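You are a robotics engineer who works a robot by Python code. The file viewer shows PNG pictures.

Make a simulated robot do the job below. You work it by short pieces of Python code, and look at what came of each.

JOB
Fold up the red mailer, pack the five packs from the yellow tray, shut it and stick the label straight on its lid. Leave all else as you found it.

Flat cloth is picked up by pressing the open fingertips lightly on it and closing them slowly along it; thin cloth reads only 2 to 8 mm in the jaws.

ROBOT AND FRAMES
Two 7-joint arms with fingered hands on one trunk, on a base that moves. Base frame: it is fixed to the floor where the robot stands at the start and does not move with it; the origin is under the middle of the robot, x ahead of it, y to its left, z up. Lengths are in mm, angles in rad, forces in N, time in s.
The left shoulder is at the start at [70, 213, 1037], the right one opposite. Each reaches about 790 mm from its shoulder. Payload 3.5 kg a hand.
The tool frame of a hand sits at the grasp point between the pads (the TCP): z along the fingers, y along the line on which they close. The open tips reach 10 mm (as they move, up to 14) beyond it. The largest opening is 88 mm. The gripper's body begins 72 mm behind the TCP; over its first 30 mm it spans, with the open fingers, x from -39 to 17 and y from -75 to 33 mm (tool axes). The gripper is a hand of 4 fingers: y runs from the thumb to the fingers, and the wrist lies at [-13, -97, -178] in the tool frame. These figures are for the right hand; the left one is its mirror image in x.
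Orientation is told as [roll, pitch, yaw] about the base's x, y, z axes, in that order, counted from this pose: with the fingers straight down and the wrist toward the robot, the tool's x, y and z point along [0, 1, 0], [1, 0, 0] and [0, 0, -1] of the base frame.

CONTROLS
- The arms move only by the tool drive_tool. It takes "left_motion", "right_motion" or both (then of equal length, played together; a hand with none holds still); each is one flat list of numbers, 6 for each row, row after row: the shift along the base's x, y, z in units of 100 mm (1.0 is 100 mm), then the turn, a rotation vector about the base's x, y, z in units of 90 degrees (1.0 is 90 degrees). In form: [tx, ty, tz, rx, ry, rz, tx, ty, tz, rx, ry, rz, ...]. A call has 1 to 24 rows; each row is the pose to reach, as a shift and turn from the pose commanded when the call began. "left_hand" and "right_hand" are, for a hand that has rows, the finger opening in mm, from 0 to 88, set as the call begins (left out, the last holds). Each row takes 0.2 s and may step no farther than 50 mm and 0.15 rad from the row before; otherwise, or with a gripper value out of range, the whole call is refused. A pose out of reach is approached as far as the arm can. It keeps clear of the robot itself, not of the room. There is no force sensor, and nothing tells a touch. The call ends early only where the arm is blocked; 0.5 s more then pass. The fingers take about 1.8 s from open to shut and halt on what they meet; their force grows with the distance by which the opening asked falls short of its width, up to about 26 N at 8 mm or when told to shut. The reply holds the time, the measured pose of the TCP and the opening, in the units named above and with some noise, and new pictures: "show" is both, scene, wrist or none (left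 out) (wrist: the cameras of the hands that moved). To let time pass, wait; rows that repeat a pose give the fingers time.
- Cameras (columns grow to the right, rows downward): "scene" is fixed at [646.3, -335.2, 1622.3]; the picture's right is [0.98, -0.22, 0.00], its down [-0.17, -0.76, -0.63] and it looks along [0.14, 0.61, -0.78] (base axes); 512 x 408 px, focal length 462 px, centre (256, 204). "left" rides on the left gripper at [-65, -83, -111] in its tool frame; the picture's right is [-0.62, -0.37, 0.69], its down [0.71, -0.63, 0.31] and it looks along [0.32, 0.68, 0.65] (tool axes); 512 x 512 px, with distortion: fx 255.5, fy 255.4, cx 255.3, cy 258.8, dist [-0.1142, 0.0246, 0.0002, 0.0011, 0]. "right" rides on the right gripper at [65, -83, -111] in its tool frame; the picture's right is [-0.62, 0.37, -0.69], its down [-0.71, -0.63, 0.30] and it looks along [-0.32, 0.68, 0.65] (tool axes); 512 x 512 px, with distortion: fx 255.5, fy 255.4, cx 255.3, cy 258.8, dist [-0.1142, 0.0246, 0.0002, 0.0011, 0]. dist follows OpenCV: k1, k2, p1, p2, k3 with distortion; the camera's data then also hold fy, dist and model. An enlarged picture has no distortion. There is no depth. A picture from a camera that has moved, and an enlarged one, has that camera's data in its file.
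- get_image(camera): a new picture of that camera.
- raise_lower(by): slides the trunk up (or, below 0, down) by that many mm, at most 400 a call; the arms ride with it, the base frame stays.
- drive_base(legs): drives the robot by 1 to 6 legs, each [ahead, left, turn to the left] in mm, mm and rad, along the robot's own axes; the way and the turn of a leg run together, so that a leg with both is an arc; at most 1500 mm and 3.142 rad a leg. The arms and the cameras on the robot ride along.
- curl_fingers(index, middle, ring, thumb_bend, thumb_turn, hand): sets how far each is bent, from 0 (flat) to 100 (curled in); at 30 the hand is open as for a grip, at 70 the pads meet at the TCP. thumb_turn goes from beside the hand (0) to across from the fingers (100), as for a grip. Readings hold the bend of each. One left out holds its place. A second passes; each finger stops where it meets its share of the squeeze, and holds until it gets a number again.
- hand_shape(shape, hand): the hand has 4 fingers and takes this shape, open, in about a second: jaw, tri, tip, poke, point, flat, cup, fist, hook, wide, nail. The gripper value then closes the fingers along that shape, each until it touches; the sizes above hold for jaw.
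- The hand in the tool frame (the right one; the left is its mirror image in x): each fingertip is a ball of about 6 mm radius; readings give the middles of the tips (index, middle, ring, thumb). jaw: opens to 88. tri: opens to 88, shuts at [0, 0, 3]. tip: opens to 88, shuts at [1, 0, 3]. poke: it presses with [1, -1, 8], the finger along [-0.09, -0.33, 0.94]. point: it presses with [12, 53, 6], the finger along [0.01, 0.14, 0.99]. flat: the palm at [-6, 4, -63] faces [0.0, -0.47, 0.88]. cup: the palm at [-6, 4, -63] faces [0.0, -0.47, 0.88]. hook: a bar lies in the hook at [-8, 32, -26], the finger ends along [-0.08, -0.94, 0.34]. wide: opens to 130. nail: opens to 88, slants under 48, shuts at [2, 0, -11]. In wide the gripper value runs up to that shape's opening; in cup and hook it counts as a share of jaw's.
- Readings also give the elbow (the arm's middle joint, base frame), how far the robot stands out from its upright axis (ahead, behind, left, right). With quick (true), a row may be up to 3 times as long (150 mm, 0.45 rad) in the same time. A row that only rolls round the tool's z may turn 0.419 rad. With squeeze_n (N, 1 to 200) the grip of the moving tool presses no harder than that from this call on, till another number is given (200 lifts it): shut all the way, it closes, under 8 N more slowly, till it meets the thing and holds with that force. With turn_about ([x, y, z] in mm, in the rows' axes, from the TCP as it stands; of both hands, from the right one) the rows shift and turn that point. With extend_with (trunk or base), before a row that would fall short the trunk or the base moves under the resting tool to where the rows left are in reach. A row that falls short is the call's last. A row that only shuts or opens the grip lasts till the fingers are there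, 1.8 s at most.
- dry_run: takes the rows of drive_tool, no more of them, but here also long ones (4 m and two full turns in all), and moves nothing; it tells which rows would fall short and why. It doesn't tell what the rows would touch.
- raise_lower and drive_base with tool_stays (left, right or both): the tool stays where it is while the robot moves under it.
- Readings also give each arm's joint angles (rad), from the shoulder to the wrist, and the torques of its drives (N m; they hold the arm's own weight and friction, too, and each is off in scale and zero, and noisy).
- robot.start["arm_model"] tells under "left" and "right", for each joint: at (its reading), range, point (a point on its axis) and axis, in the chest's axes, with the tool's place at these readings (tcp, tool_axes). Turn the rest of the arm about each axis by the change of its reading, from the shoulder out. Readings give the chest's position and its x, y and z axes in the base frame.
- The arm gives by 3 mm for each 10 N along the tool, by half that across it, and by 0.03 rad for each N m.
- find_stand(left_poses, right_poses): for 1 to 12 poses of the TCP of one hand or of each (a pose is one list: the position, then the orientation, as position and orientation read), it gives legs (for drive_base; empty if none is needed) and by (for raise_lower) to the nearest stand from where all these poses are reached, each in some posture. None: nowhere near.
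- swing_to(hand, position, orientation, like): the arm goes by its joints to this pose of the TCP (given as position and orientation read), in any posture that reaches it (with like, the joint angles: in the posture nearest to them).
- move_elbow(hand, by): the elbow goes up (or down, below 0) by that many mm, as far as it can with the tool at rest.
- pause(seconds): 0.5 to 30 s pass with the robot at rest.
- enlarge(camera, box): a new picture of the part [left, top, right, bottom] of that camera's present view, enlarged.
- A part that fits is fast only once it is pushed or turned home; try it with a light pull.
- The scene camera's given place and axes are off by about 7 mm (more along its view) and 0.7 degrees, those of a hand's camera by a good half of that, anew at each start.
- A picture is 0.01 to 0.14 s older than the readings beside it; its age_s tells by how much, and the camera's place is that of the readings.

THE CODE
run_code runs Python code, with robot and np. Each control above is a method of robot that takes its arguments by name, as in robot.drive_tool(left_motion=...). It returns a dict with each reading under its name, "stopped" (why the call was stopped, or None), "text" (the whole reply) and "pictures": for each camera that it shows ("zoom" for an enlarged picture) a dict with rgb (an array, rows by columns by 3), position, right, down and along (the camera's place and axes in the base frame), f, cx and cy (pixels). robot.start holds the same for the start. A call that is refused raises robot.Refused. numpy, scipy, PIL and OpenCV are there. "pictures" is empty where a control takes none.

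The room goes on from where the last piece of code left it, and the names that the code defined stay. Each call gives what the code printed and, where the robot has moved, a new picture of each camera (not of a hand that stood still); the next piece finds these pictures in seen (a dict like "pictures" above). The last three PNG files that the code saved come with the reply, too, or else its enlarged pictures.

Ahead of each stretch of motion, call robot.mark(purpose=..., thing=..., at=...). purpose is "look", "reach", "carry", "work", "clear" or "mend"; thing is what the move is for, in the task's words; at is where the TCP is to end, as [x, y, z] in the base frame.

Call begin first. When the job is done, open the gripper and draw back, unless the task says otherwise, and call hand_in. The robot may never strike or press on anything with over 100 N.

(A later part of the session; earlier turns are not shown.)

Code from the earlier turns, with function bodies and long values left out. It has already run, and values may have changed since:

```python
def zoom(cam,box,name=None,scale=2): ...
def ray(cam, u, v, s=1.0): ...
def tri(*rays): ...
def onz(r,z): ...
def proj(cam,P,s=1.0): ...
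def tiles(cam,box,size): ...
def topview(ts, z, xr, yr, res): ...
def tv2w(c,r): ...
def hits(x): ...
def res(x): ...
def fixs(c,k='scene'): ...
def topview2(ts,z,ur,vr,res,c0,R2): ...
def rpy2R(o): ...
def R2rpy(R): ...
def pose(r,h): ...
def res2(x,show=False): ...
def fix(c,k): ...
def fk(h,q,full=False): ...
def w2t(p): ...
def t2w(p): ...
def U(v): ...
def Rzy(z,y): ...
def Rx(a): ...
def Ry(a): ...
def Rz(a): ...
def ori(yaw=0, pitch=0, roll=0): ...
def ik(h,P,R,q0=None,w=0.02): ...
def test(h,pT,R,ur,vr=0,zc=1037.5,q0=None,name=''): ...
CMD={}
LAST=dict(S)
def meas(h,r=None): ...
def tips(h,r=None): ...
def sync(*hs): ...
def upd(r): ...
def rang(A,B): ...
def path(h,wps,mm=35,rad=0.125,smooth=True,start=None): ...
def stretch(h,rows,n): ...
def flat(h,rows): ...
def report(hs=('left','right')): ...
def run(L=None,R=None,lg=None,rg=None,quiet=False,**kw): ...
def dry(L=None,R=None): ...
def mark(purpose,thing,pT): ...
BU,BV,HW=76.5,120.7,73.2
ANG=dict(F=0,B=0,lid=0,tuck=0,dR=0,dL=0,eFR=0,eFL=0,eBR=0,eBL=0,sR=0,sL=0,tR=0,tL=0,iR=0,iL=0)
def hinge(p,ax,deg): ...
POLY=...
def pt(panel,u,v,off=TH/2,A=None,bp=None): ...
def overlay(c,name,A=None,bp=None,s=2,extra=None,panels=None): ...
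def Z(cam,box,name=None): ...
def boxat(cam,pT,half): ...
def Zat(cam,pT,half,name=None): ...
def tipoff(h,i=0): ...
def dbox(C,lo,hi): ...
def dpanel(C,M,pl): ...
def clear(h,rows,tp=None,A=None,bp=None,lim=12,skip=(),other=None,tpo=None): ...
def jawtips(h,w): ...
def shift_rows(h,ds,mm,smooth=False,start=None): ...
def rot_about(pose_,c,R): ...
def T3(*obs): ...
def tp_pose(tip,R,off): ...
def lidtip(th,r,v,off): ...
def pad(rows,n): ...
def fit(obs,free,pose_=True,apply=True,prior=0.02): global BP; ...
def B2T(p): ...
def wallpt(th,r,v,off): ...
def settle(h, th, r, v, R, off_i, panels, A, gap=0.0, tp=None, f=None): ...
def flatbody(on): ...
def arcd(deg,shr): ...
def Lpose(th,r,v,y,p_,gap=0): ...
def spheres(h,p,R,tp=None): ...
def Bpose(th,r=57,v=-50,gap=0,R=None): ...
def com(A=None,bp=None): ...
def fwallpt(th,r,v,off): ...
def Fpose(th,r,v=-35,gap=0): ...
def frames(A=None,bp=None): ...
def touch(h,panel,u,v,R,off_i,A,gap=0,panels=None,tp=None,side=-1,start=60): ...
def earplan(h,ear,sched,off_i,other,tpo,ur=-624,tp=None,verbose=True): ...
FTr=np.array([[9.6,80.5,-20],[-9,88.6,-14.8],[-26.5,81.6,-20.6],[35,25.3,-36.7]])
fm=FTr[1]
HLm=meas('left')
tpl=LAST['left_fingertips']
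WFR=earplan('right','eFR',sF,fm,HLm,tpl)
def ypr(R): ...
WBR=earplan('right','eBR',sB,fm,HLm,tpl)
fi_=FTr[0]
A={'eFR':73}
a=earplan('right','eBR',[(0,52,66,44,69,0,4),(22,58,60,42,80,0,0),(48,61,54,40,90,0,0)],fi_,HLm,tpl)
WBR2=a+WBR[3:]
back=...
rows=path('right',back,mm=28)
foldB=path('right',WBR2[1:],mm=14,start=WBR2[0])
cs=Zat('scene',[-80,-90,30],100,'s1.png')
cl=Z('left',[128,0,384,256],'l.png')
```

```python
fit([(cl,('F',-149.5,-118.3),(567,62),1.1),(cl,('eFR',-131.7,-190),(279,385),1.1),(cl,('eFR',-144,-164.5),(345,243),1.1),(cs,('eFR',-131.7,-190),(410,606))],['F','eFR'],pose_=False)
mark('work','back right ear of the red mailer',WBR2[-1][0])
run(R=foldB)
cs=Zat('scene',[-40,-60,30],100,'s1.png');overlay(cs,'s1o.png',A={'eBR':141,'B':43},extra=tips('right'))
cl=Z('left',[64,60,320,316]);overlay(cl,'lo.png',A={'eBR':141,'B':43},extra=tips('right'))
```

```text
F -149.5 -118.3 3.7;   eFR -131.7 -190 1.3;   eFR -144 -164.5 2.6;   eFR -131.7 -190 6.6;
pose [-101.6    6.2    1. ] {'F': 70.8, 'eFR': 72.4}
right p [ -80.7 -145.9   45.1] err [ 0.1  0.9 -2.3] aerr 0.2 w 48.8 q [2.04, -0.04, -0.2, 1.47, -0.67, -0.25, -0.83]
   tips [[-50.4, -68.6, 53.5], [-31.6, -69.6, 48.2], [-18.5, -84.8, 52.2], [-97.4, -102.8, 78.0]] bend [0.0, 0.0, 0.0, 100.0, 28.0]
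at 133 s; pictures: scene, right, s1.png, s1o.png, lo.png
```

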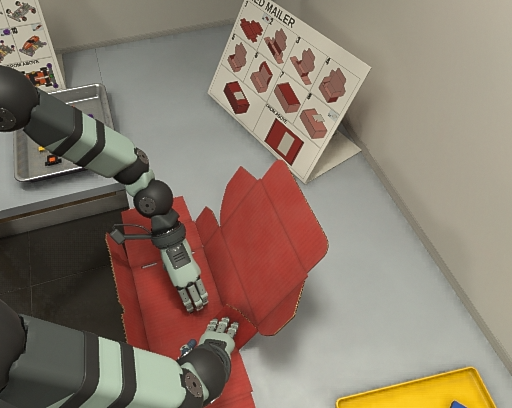

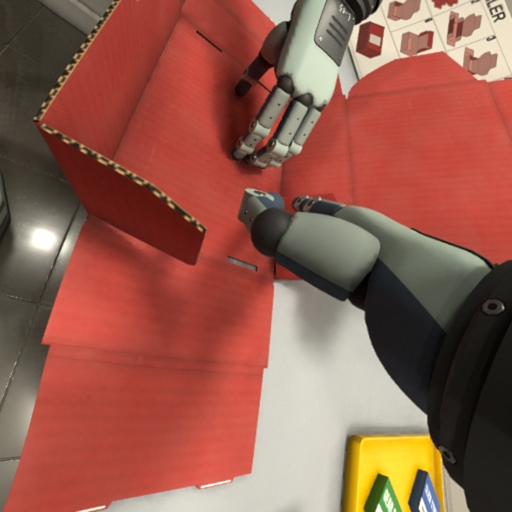

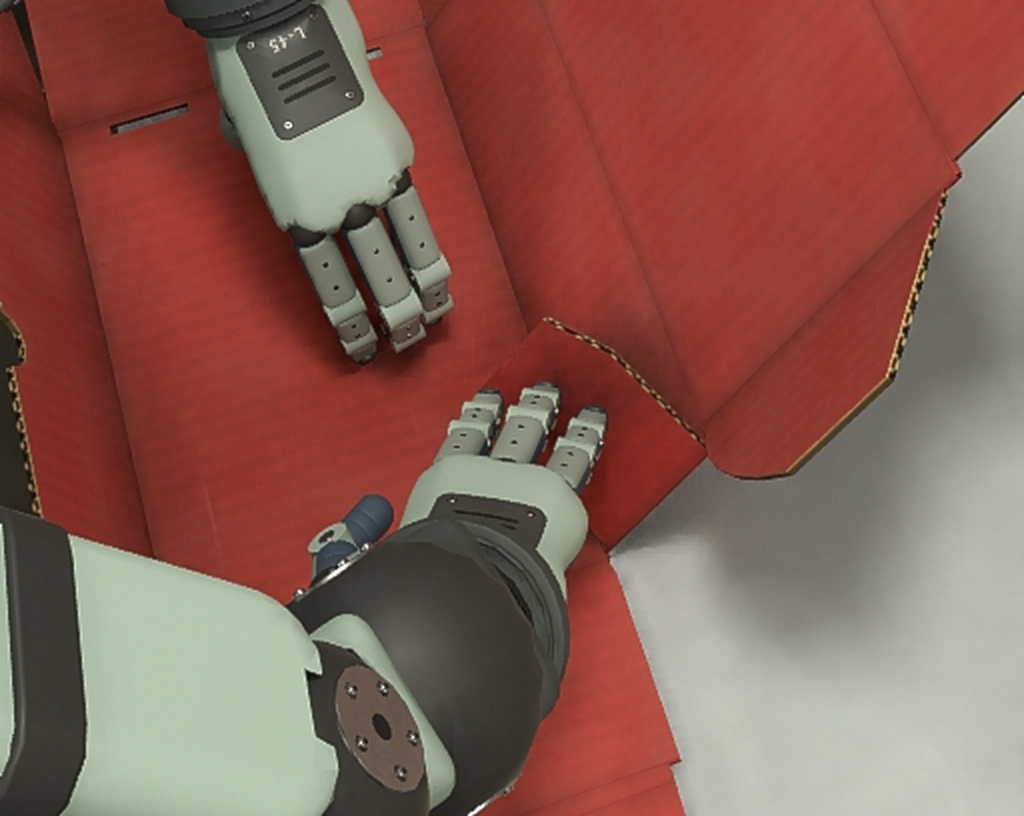

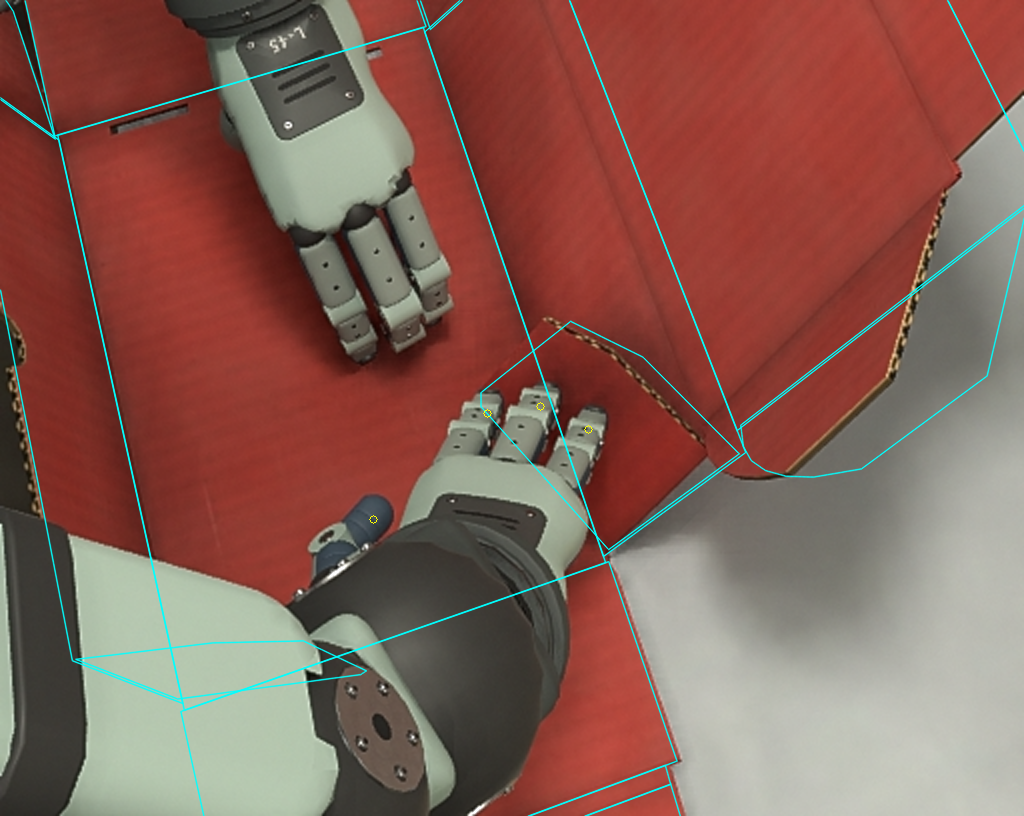

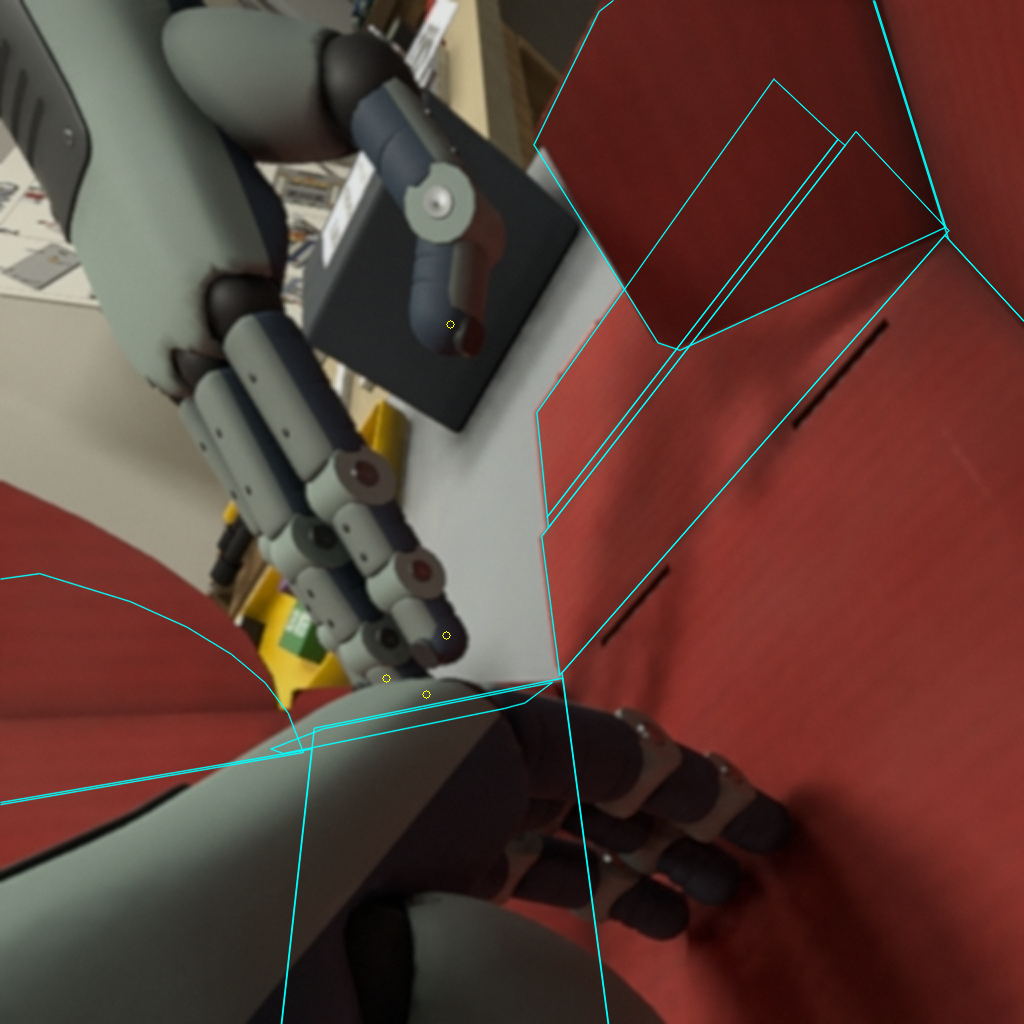

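```python
ANG.update(eBR=75,B=54)
def sidepose(h,al,r,u,yaw,pitch,off_i,gap=0,A=None,tp=None,pan='s'):
    n='L' if h=='left' else 'R';sv=1 if h=='left' else -1
    A=dict(A or {});A['s'+n]=al
    return touch(h,pan+n,u,sv*(BV+r),ori(-sv*yaw,pitch),off_i,A,gap=gap,panels=['s'+n,'t'+n,'i'+n],tp=tp)
P1=tp_pose([-166.5,-176,-13],ori(5,16),fm)
P0=tp_pose([-198,-186,-8],ori(10,14),fm)
back=[WBR2[5],WBR2[4],tp_pose([-60,-150,54],ori(80,0),fm),tp_pose([-110,-186,46],ori(55,3),fm),tp_pose([-178,-194,22],ori(24,10),fm),P0,P1]
rows=path('right',back,mm=32)
clear('right',rows[5:],other=HLm,tpo=tpl,lim=20)
for p,R in rows: print((p+R@fm).round(0),ypr(R),end=' ')
WS=[]
for al,r,u,y,p_ in [(2,62,-67,5,16),(15,62,-66,6,15),(30,61,-55,14,12),(48,60,-40,30,6),(66,58,-28,48,2),(82,56,-20,60,0),(95,55,-16,66,0)]:
    ps,info=sidepose('right',al,r,u,y,p_,fm);WS.append(ps);print('\n',al,info,(ps[0]+ps[1]@fm).round(0),end=' ')
    clear('right',[ps],A={'sR':al,'eFR':max(72,min(al+5,100)),'eBR':max(75,al)},other=HLm,tpo=tpl,lim=15,skip=('sR',))
lift=path('right',WS,mm=12,start=P1);print(len(rows),len(lift))
dry(R=rows+lift)
```

```text
right 11 rows; near: {'sR': (1.4, 'm0.8', 10), 'tR': (5.2, 'r1', 10), 'iR': (5.3, 'r1', 10), 'table': (3.5, 'm1', 10)}
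[-40. -83.  54.] (69, -7, 0) [-46. -93.  56.] (76, -5, 0) [ -50. -103.   56.] (83, -4, 0) [ -54. -131.   55.] (83, -2, 0) [ -62. -154.   53.] (78, 0, 0) [ -73. -165.   51.] (71, 1, 0) [ -90. -176.   49.] (64, 2, 0) [-107. -184.   47.] (57, 3, 0) [-121. -190.   44.] (50, 4, 0) [-138. -193.   40.] (43, 6, 0) [-154. -194.   35.] (36, 7, 0) [-169. -194.   28.] (29, 9, 0) [-181. -194.   19.] (22, 11, 0) [-193. -190.    2.] (15, 12, 0) [-197. -184.   -9.] (9, 14, 0) [-166. -176.  -13.] (5, 16, 0) 
 2 (13.0, 'sR', 'm0.8') [-165. -178.  -10.] right 1 rows; near: {'table': (2.2, 'm1', 0), 'tR': (4.6, 'r1', 0), 'iR': (4.6, 'r1', 0)}

 15 (14.5, 'sR', 'i1') [-164. -179.    3.] right 1 rows; near: {'table': (2.4, 'm1', 0), 'tR': (6.4, 'm0.8', 0), 'iR': (9.8, 'r0.8', 0)}

 30 (21.5, 'sR', 'i0.8') [-153. -179.   13.] right 1 rows; near: {'table': (8.2, 'm1', 0), 'tR': (7.9, 'm0.6', 0), 'iR': (9.8, 'm0.6', 0)}

 48 (20.0, 'sR', 'i0.6') [-138. -170.   32.] right 1 rows; near: {'tR': (0.8, 'i0.6', 0), 'iR': (3.1, 'i0.6', 0)}

 66 (15.0, 'sR', 'i1') [-127. -152.   48.] right 1 rows; near: {'eFR': (11.5, 'i1', 0), 'tR': (3.9, 'i0.8', 0), 'iR': (6.9, 'i0.8', 0)}

 82 (10.0, 'sR', 'i1') [-119. -133.   55.] right 1 rows; near: {'eFR': (8.5, 'i1', 0), 'tR': (7.1, 'i1', 0), 'iR': (9.9, 'i0.8', 0)}

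 95 (8.0, 'sR', 'm1') [-115. -118.   57.] right 1 rows; near: {'eFR': (8.9, 'i1', 0), 'tR': (8.2, 'i1', 0), 'iR': (13.9, 'i1', 0)}
16 13
29 rows: every row is in reach
right fingertips at the last pose, as now bent (base frame): [[575.0, -41.0, 842.0], [594.0, -39.0, 838.0], [610.0, -52.0, 841.0], [534.0, -87.0, 859.0]]
at 133 s; pictures: scene
```

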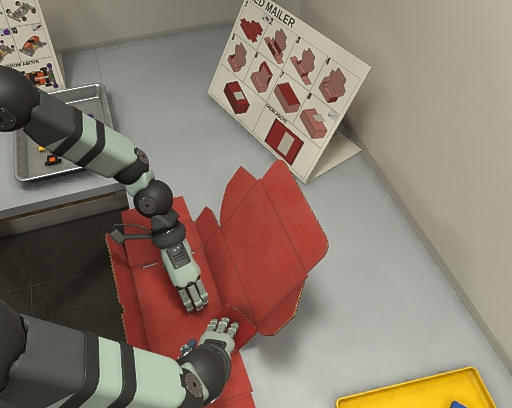

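```python
P1=tp_pose([-167.5,-177,-14],ori(5,17),fm)
back=[WBR2[5],WBR2[4],tp_pose([-60,-150,54],ori(80,0),fm),tp_pose([-110,-186,46],ori(55,3),fm),tp_pose([-180,-194,24],ori(24,10),fm),tp_pose([-197,-186,-8],ori(10,14),fm),P1]
rows=path('right',back,mm=32)
mark('reach','right side flap of the red mailer',P1[0])
run(R=rows)
cs=Zat('scene',[-80,-70,30],110,'s1.png');overlay(cs,'s1o.png',extra=tips('right'))
cr=Z('right',[200,100,420,320]);overlay(cr,'ro.png',extra=list(tips('right'))+[[-157,v,0] for v in range(-300,-100,20)])
```

```text
right p [-245.  -173.3  -55.9] err [ 3.4  1.7 -1.8] aerr 0.3 w 48.8 q [1.06, 0.74, 0.62, 2.16, -1.47, 1.02, -2.36]
   tips [[-174.9, -157.4, -13.4], [-163.4, -175.2, -15.1], [-170.6, -192.9, -14.3], [-234.7, -137.3, -13.4]] bend [0.0, 0.0, 0.0, 100.0, 28.0]
at 137 s; pictures: scene, right, s1.png, s1o.png, ro.png
```

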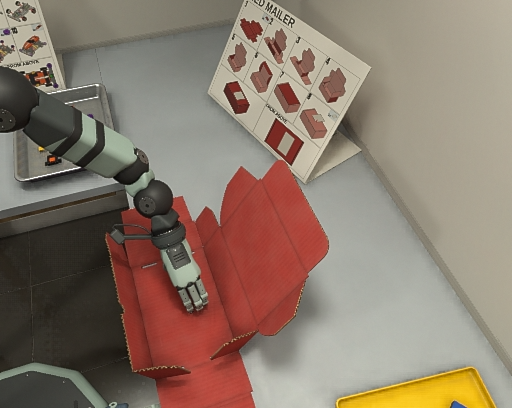

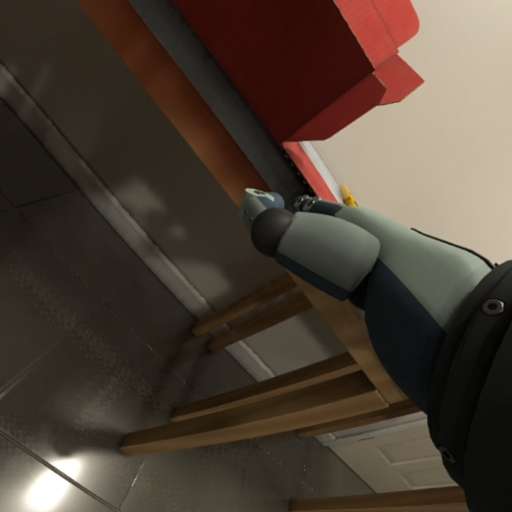

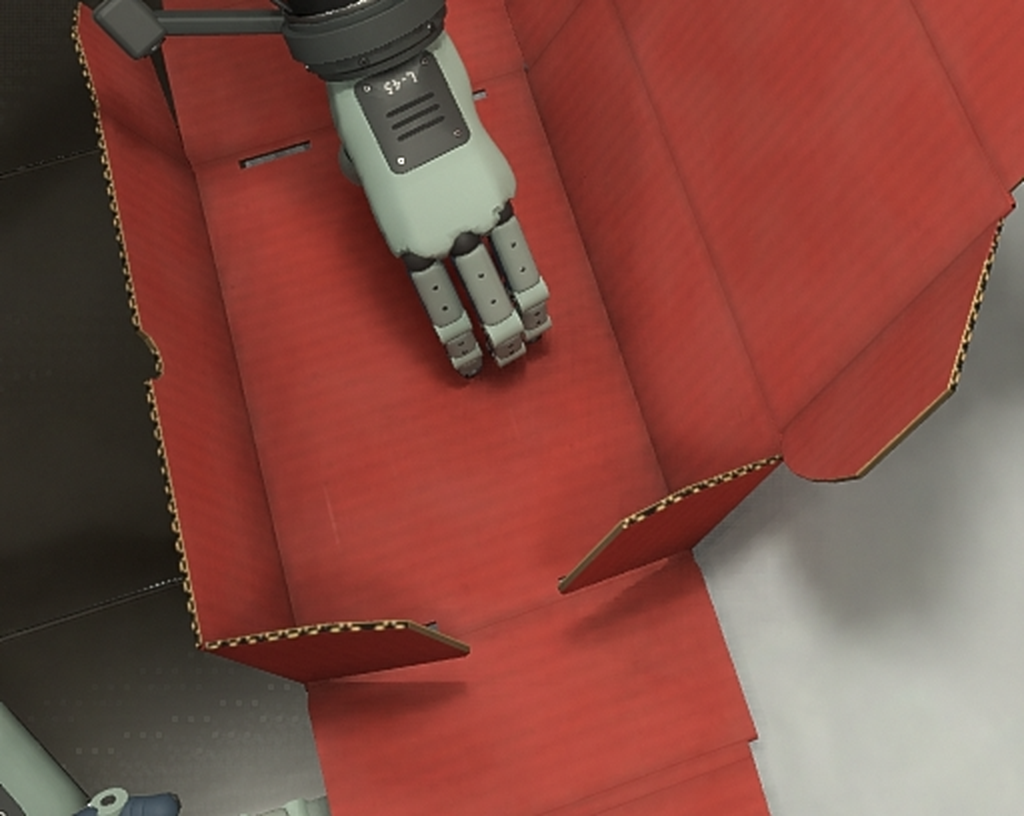

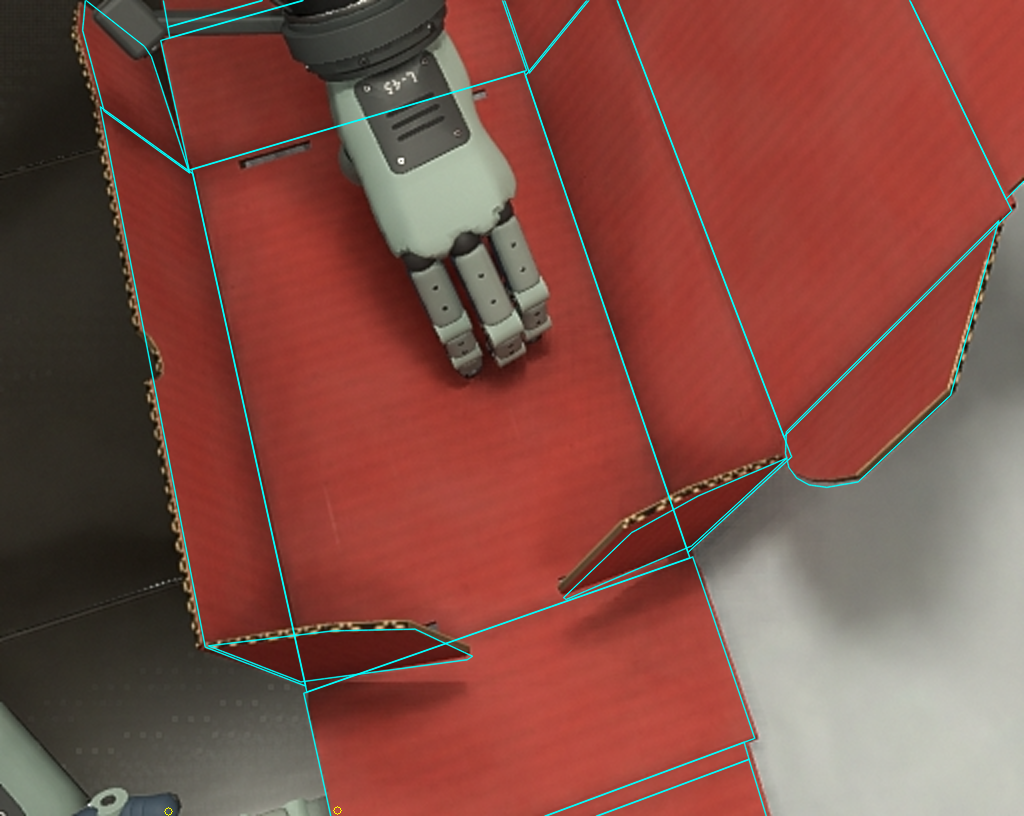

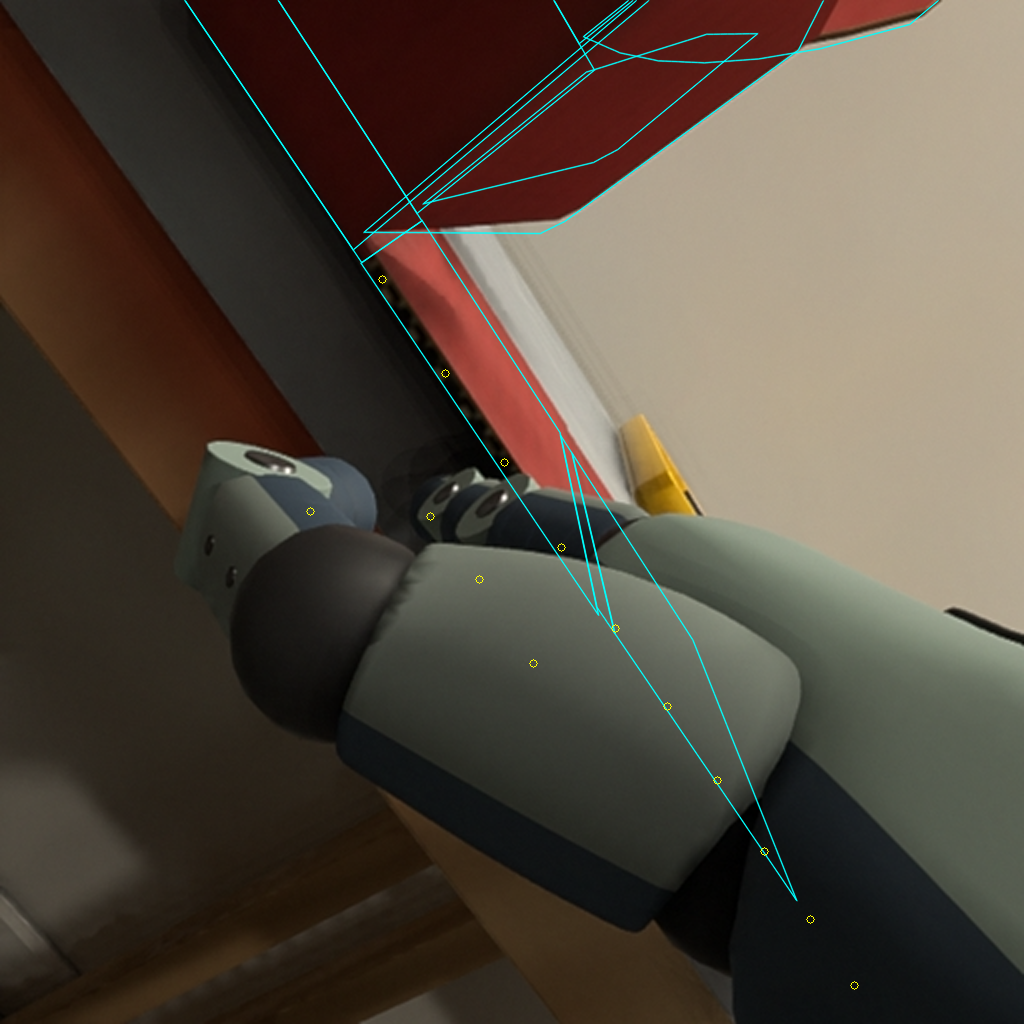

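```python
WS=[]
for al,r,u,y,p_,du in [(2,62,-67,5,17,-4),(16,62,-66,7,17,-3),(31,61,-56,22,13,0),(48,59,-40,40,7,0),(66,57,-28,52,2,0),(82,56,-20,61,0,0),(95,55,-16,66,0,0)]:
    ps,info=sidepose('right',al,r,u,y,p_,fm);ps=(ps[0]+[du,0,0],ps[1]);WS.append(ps);print(al,info,(ps[0]+ps[1]@fm).round(0),end=' ')
    clear('right',[ps],A={'sR':al,'eFR':max(72,min(al+5,100)),'eBR':max(75,al)},other=HLm,tpo=tpl,lim=10,skip=('sR',))
lift=path('right',WS,mm=12);print(len(lift))
mark('work','right side flap of the red mailer',WS[-1][0])
run(R=lift)
cs=Zat('scene',[-80,-70,50],110,'s1.png');overlay(cs,'s1o.png',A={'sR':95,'eFR':100,'eBR':100},extra=tips('right'))
cl=Z('left',[64,0,384,320],'l.png')
```

```text
2 (12.5, 'sR', 'm0.8') [-169. -178.   -9.] right 1 rows; near: {'table': (5.6, 'm1', 0), 'tR': (5.2, 'r1', 0), 'iR': (5.2, 'r1', 0)}
16 (14.0, 'sR', 'i1') [-167. -179.    5.] right 1 rows; near: {'table': (5.2, 'm1', 0), 'tR': (7.3, 'm0.8', 0)}
31 (18.0, 'sR', 'i0.8') [-154. -177.   17.] right 1 rows; near: {'tR': (7.3, 'm0.6', 0), 'iR': (8.0, 'm0.6', 0)}
48 (16.5, 'sR', 'i1') [-138. -167.   34.] right 1 rows; near: {'tR': (2.5, 'i0.6', 0), 'iR': (3.1, 'i0.6', 0)}
66 (13.5, 'sR', 'i1') [-127. -150.   48.] right 1 rows; near: {'tR': (4.2, 'i0.8', 0), 'iR': (7.2, 'i0.8', 0)}
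82 (10.0, 'sR', 'i1') [-119. -133.   55.] right 1 rows; near: {'eFR': (8.9, 'i1', 0), 'tR': (7.2, 'i1', 0)}
95 (7.5, 'sR', 'm1') [-115. -117.   57.] right 1 rows; near: {'eFR': (8.4, 'i1', 0), 'tR': (7.9, 'i1', 0)}
14
right p [-160.8 -197.8   40.8] err [-1.2 -3.1 -0.9] aerr 0.7 w 46.6 q [2.09, 0.76, 0.41, 1.87, 0.08, -0.24, -1.64]
   tips [[-141.1, -118.4, 60.3], [-114.9, -127.5, 50.2], [-103.3, -134.4, 58.9], [-182.0, -160.3, 77.6]] bend [0.0, 6.0, 0.0, 100.0, 28.0]
at 140 s; pictures: scene, right, s1.png, s1o.png, l.png
```

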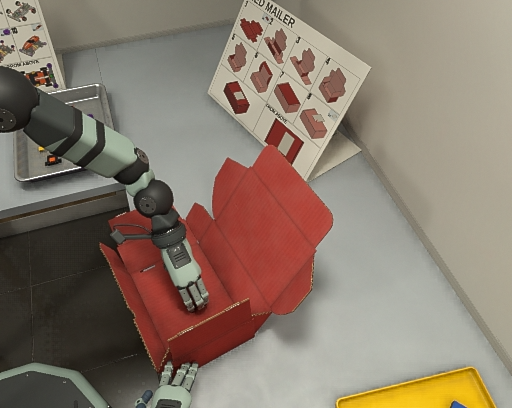

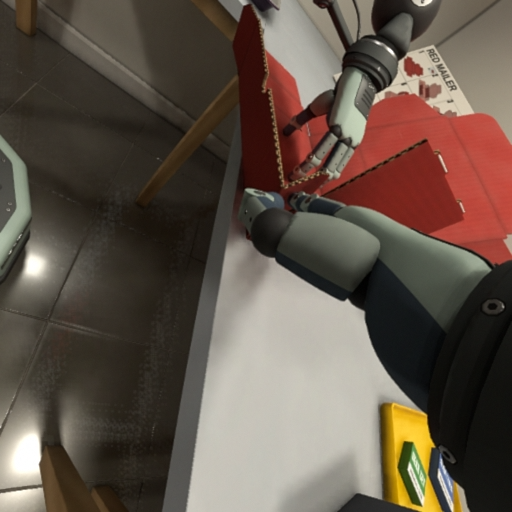

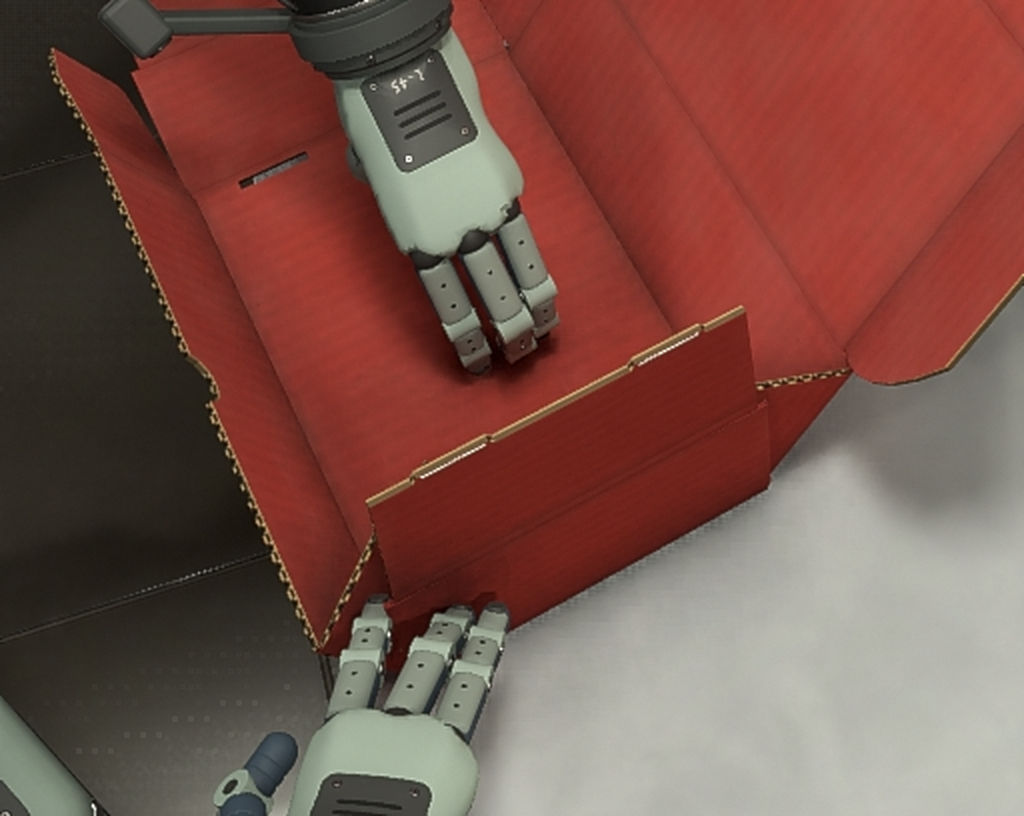

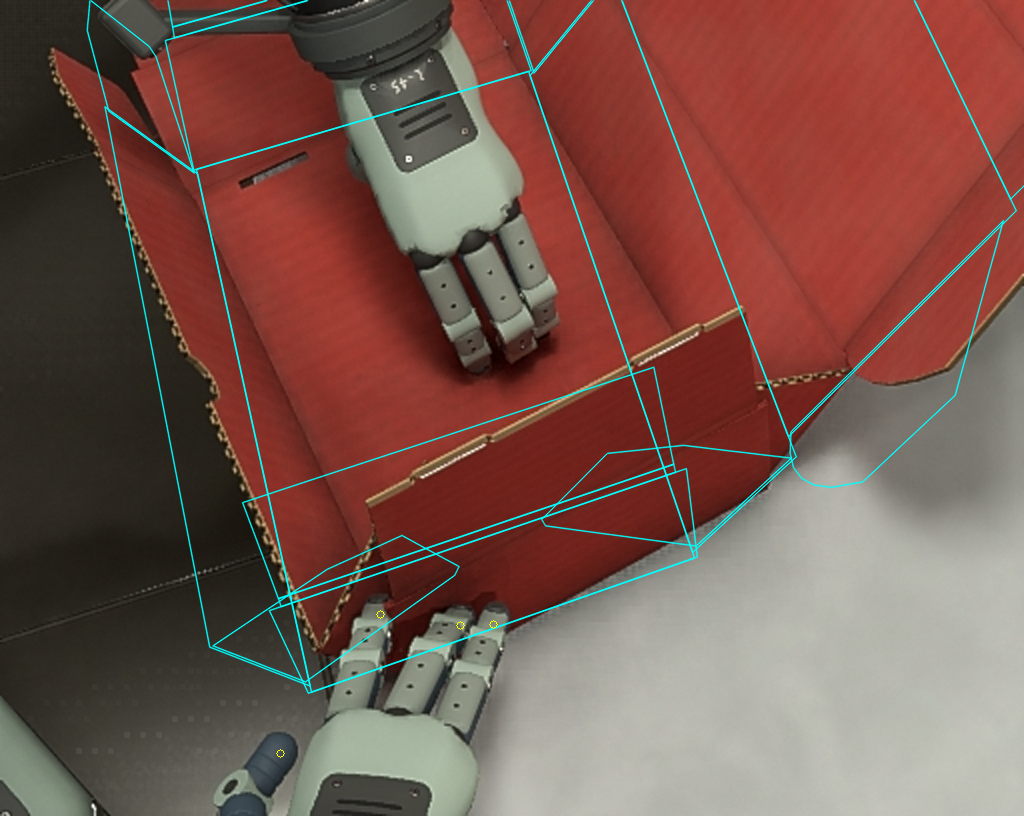

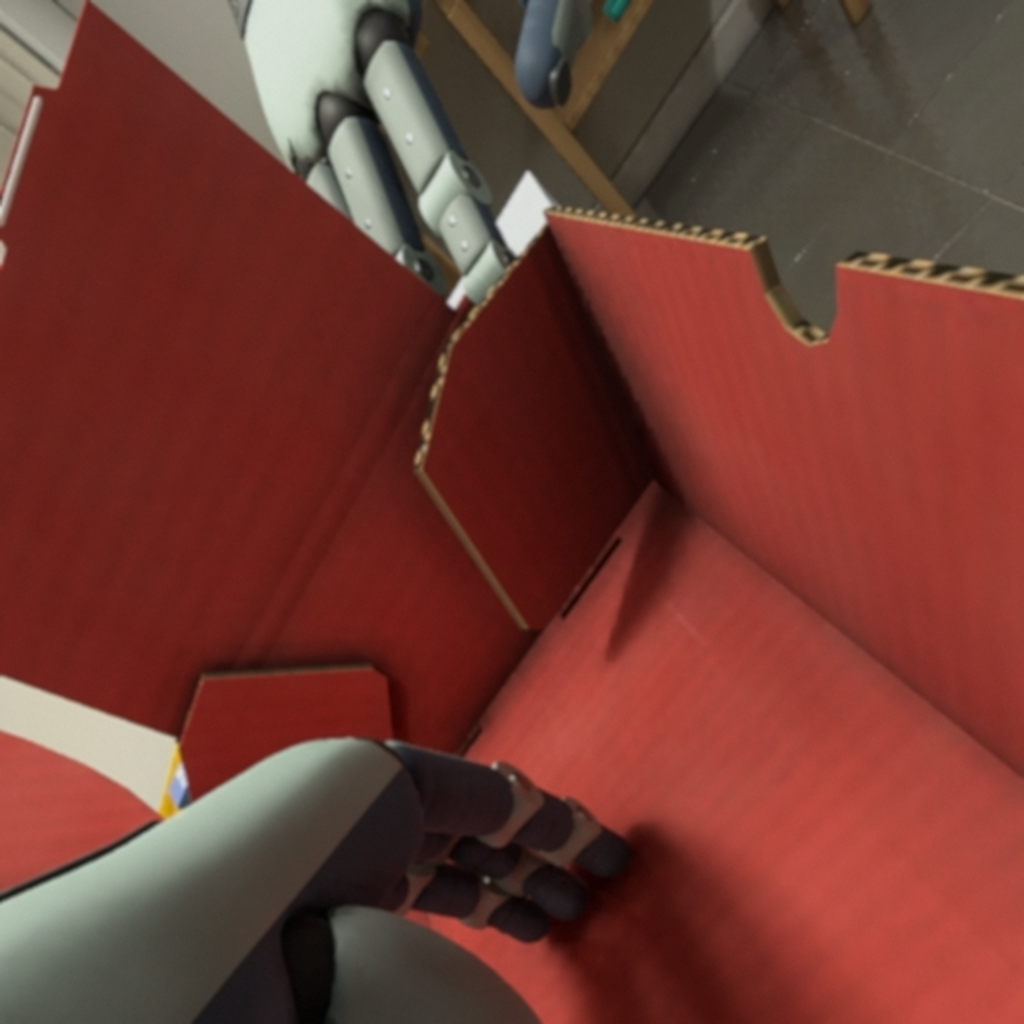

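```python
ANG.update(sR=97,eFR=105,eBR=100);BP=[-92,8,10]
fit([(cs,('iR',-70.8,-271.6),(368,502)),(cs,('iR',70.8,-271.6),(742,309)),(cs,('sR',77.7,-120.7),(769,488)),(cs,('F',-149.5,-118.3),(318,649)),(cs,('eFL',-131.7,190),(53,50)),(cs,('sL',-77.7,120.7),(188,192)),(cs,('sL',-77.7,194),(133,72)),(cs,('lid',149.7,-109.8),(848,358)),
 (cl,('F',-149.5,-118.3),(546,214),1.1),(cl,('eFR',-131.7,-190),(424,465),1.1),(cl,('eBR',131.7,-190),(202,678),1.1),(cl,('iR',-70.8,-271.6),(88,4),1.1),(cl,('base',-76.5,-117.3),(654,480),1.1)],['sR','tR','F','B','eFR','eBR','eFL'])
cs2=Z('scene',[60,120,380,375]);overlay(cs2,'s1o.png',extra=tips('right'));overlay(cl,'lo.png');report()
```

```text
iR -70.8 -271.6 1.7;   iR 70.8 -271.6 0.5;   sR 77.7 -120.7 0.6;   F -149.5 -118.3 1.7;   eFL -131.7 190 0.7;   sL -77.7 120.7 2.3;   sL -77.7 194 1.6;   lid 149.7 -109.8 2.4;   F -149.5 -118.3 1.8;   eFR -131.7 -190 0.1;   eBR 131.7 -190 1.1;   iR -70.8 -271.6 0.2;   base -76.5 -117.3 0.8;
pose [-84.9   8.9  10.9] {'sR': 88.8, 'tR': 7.4, 'F': 67.2, 'B': 55.8, 'eFR': 127.7, 'eBR': 94.4, 'eFL': -7.1}
left p [-86.9  33.1  10.1] err [ 6.9 -0.6  7.1] aerr 1.0 w 68.4 q [1.88, -0.09, 0.0, 1.33, -0.66, -0.24, -1.01]
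   tips [[-82.7, -8.4, 8.5], [-67.6, -3.6, 8.2], [-55.7, -3.1, 11.6], [-93.9, 75.6, 7.6]] bend [38.0, 39.0, 38.0, 39.0, 100.0]
right p [-160.8 -197.8   40.8] err [-1.2 -3.1 -0.9] aerr 0.7 w 46.6 q [2.09, 0.76, 0.41, 1.87, 0.08, -0.24, -1.64]
   tips [[-141.1, -118.4, 60.3], [-114.9, -127.5, 50.2], [-103.3, -134.4, 58.9], [-182.0, -160.3, 77.6]] bend [0.0, 6.0, 0.0, 100.0, 28.0]
at 140 s; pictures: s1o.png, lo.png
```

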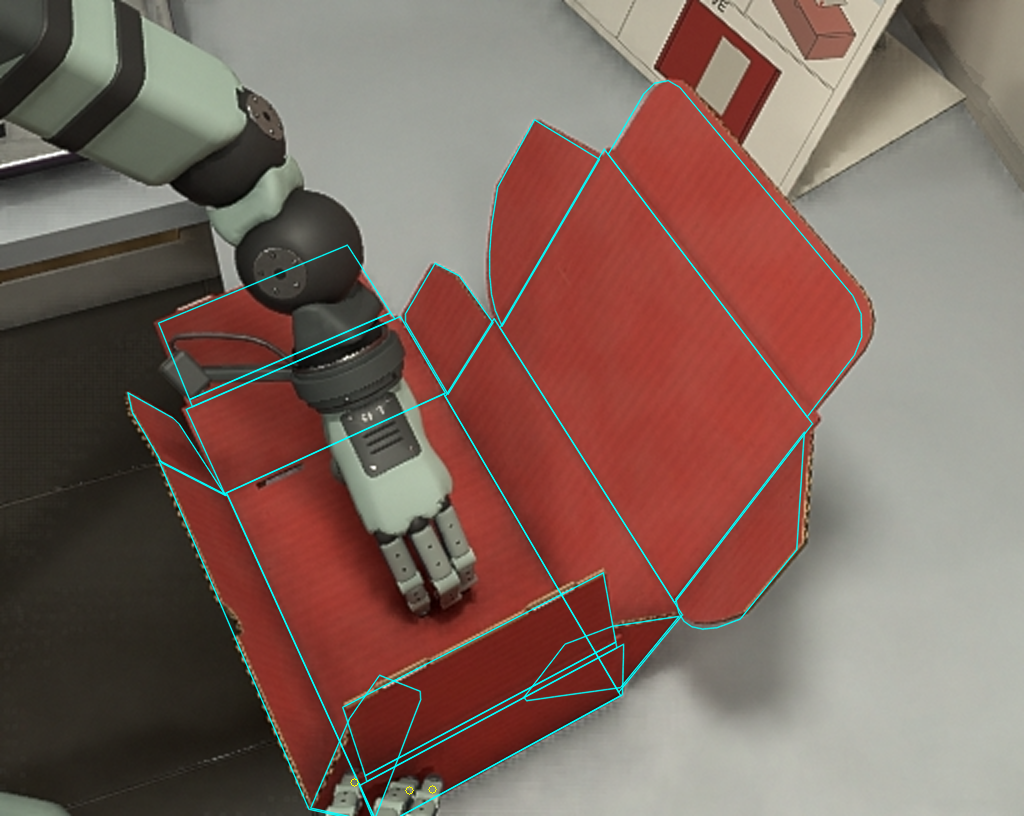

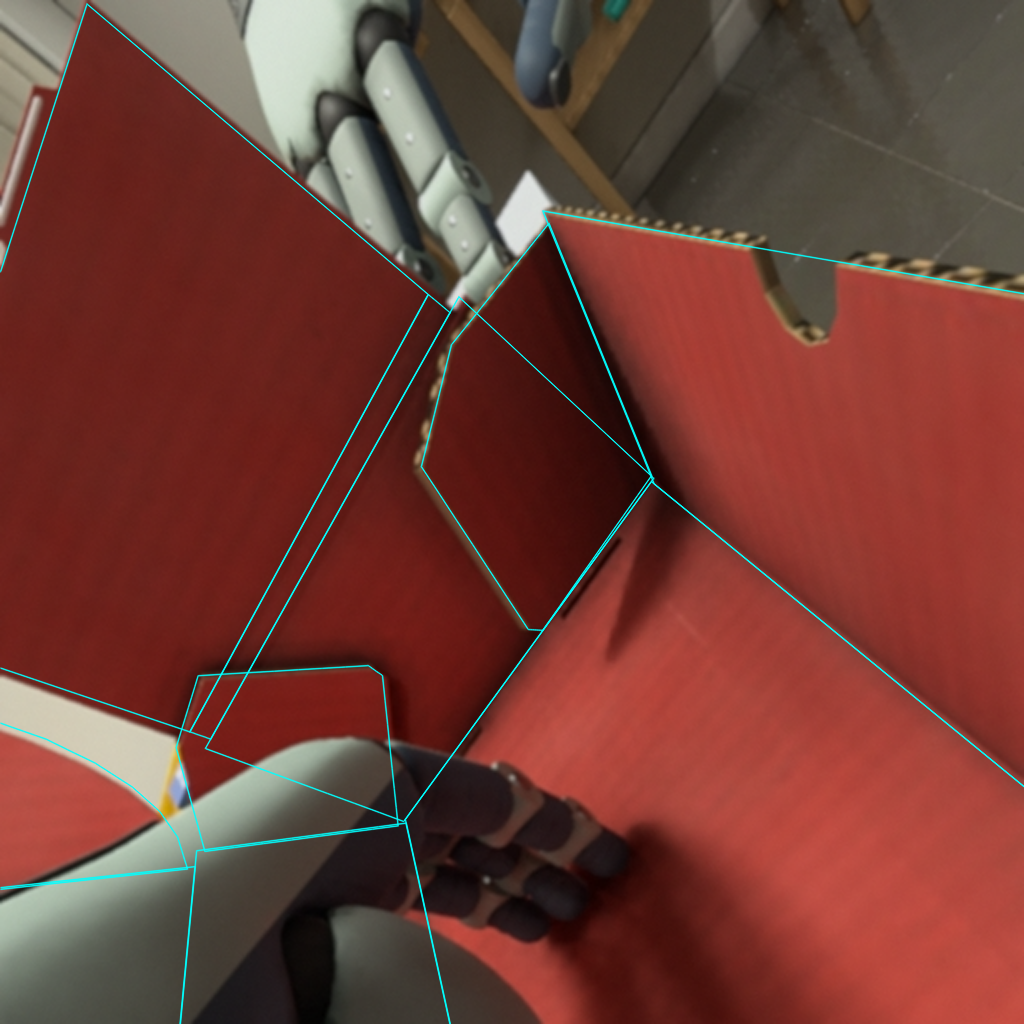

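```python
def oriB(y,p=0,r=0): return ori(y+BP[2],p,r)
def T2B(p): return Rz(BP[2]).T@(np.array(p,float)-[BP[0],BP[1],0])
pR,RR=CMD['right']
Rup=(np.array([-190,-170,140.]),ori(78,0))
rR=path('right',[(pR+[-18,-20,-2],RR),(pR+[-48,-36,8],RR),(pR+[-62,-22,60],ori(70,0)),Rup],mm=26)
A={'sR':44,'tR':3,'eFR':74,'eBR':77}
clear('right',rR[3:],tp=FTr,A=A,lim=20,other=HLm,tpo=tpl)
FTl=FTr*[-1,1,1];fmL=FTl[1];fiL=FTl[0]
pL,RL=CMD['left']
Lup=(np.array([-255,195,105.]),ori(-40,0))
rL=path('left',[(pL+[0,2,40],RL),(pL+[-35,45,105],ori(-68,0)),(np.array([-200,145,118.]),ori(-50,0)),Lup],mm=36)
clear('left',rL,A=A,lim=20,skip=('base',))
print(len(rR),len(rL))
rL=[CMD['left']]*3+rL;n=max(len(rL),len(rR));rR=stretch('right',rR,n) if len(rR)<n else rR
clear('right',rR,tp=FTr,A=A,lim=40,other=rL,tpo=tpl,skip=tuple(POLY))
dry(L=rL,R=rR)
HR=(B2T([4,-24,1]),oriB(80));tpr=jawtips('right',76)
flatbody(False);clear('right',[HR],tp=tpr,A=A,lim=25);flatbody(True)
test('right',*HR,-624,zc=1130)
```

```text
right 5 rows; near: {}
left 9 rows; near: {}
8 9
right 12 rows; near: {}
12 rows: every row is in reach
left fingertips at the last pose, as now bent (base frame): [[454.0, 229.0, 883.0], [462.0, 243.0, 883.0], [470.0, 252.0, 886.0], [387.0, 281.0, 884.0]]
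right fingertips at the last pose, as now bent (base frame): [[520.0, -18.0, 940.0], [548.0, -18.0, 931.0], [562.0, -21.0, 940.0], [494.0, -71.0, 958.0]]
right 1 rows; near: {'table': (-6.0, 'i1', 0), 'base': (-6.7, 'r1', 0)}
           e0.0 a0.0 m0.39 [1.72, -0.01, 0.25, 1.05, -0.49, -0.6, -1.24] elb [-261.  -203.3  367. ] wr [ -62.3 -110.5  178.9]
at 140 s; pictures: scene
```

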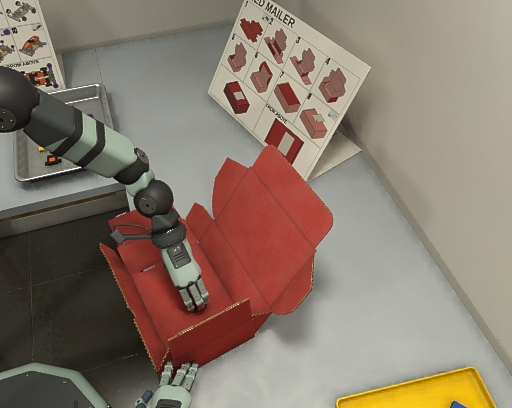

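```python
mark('clear','right side flap of the red mailer',Rup[0])
run(L=rL,R=rR,quiet=True)
mark('reach','base of the red mailer, to hold it',HR[0])
upd(robot.hand_shape(shape='wide',hand='right'));print(LAST['right_fingertips'],LAST['right_bend'],LAST['right_gripper_width'])
upd(robot.curl_fingers(index=0,middle=0,ring=0,thumb_bend=95,thumb_turn=30,hand='left'));print(LAST['left_fingertips'],LAST['left_bend'])
ANG.update(sR=44,tR=3,eFR=74,eBR=77)
cs=Z('scene',[60,150,380,405],'s1.png');overlay(cs,'s1o.png')
cr=Z('right',[0,0,512,512]);overlay(cr,'ro.png');report()
```

```text
[[5.3, 70.4, -12.3], [-10.0, 72.4, -10.7], [-22.9, 71.1, -12.6], [4.0, -68.2, -8.8]] [13.0, 13.0, 12.0, 0.0, 93.0] 108.2
[[-9.6, 77.1, -15.4], [10.0, 82.6, -10.6], [27.0, 80.2, -18.6], [-30.7, 27.0, -28.5]] [3.0, 7.0, 3.0, 100.0, 32.0]
left p [-254.8  193.4  105.5] err [ 0.2 -1.6  0.5] aerr 0.1 w 40.3 q [2.5, 0.19, -0.35, 2.47, -0.66, 0.28, -1.18]
   tips [[-202.0, 136.4, 120.8], [-185.2, 147.8, 116.0], [-176.1, 162.4, 124.0], [-254.0, 152.4, 133.9]] bend [3.0, 7.0, 3.0, 100.0, 32.0]
right p [-188.  -170.8  139. ] err [ 2.  -0.8 -1. ] aerr 0.4 w 129.5 q [2.4, 0.75, 0.4, 2.01, 0.19, -0.46, -1.65]
   tips [[-178.6, -100.9, 151.3], [-164.4, -102.8, 148.9], [-150.7, -106.3, 152.5], [-203.0, -239.7, 152.5]] bend [13.0, 15.0, 12.0, 0.0, 100.0]
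at 146 s; pictures: scene, right, left, s1.png, s1o.png, ro.png
```

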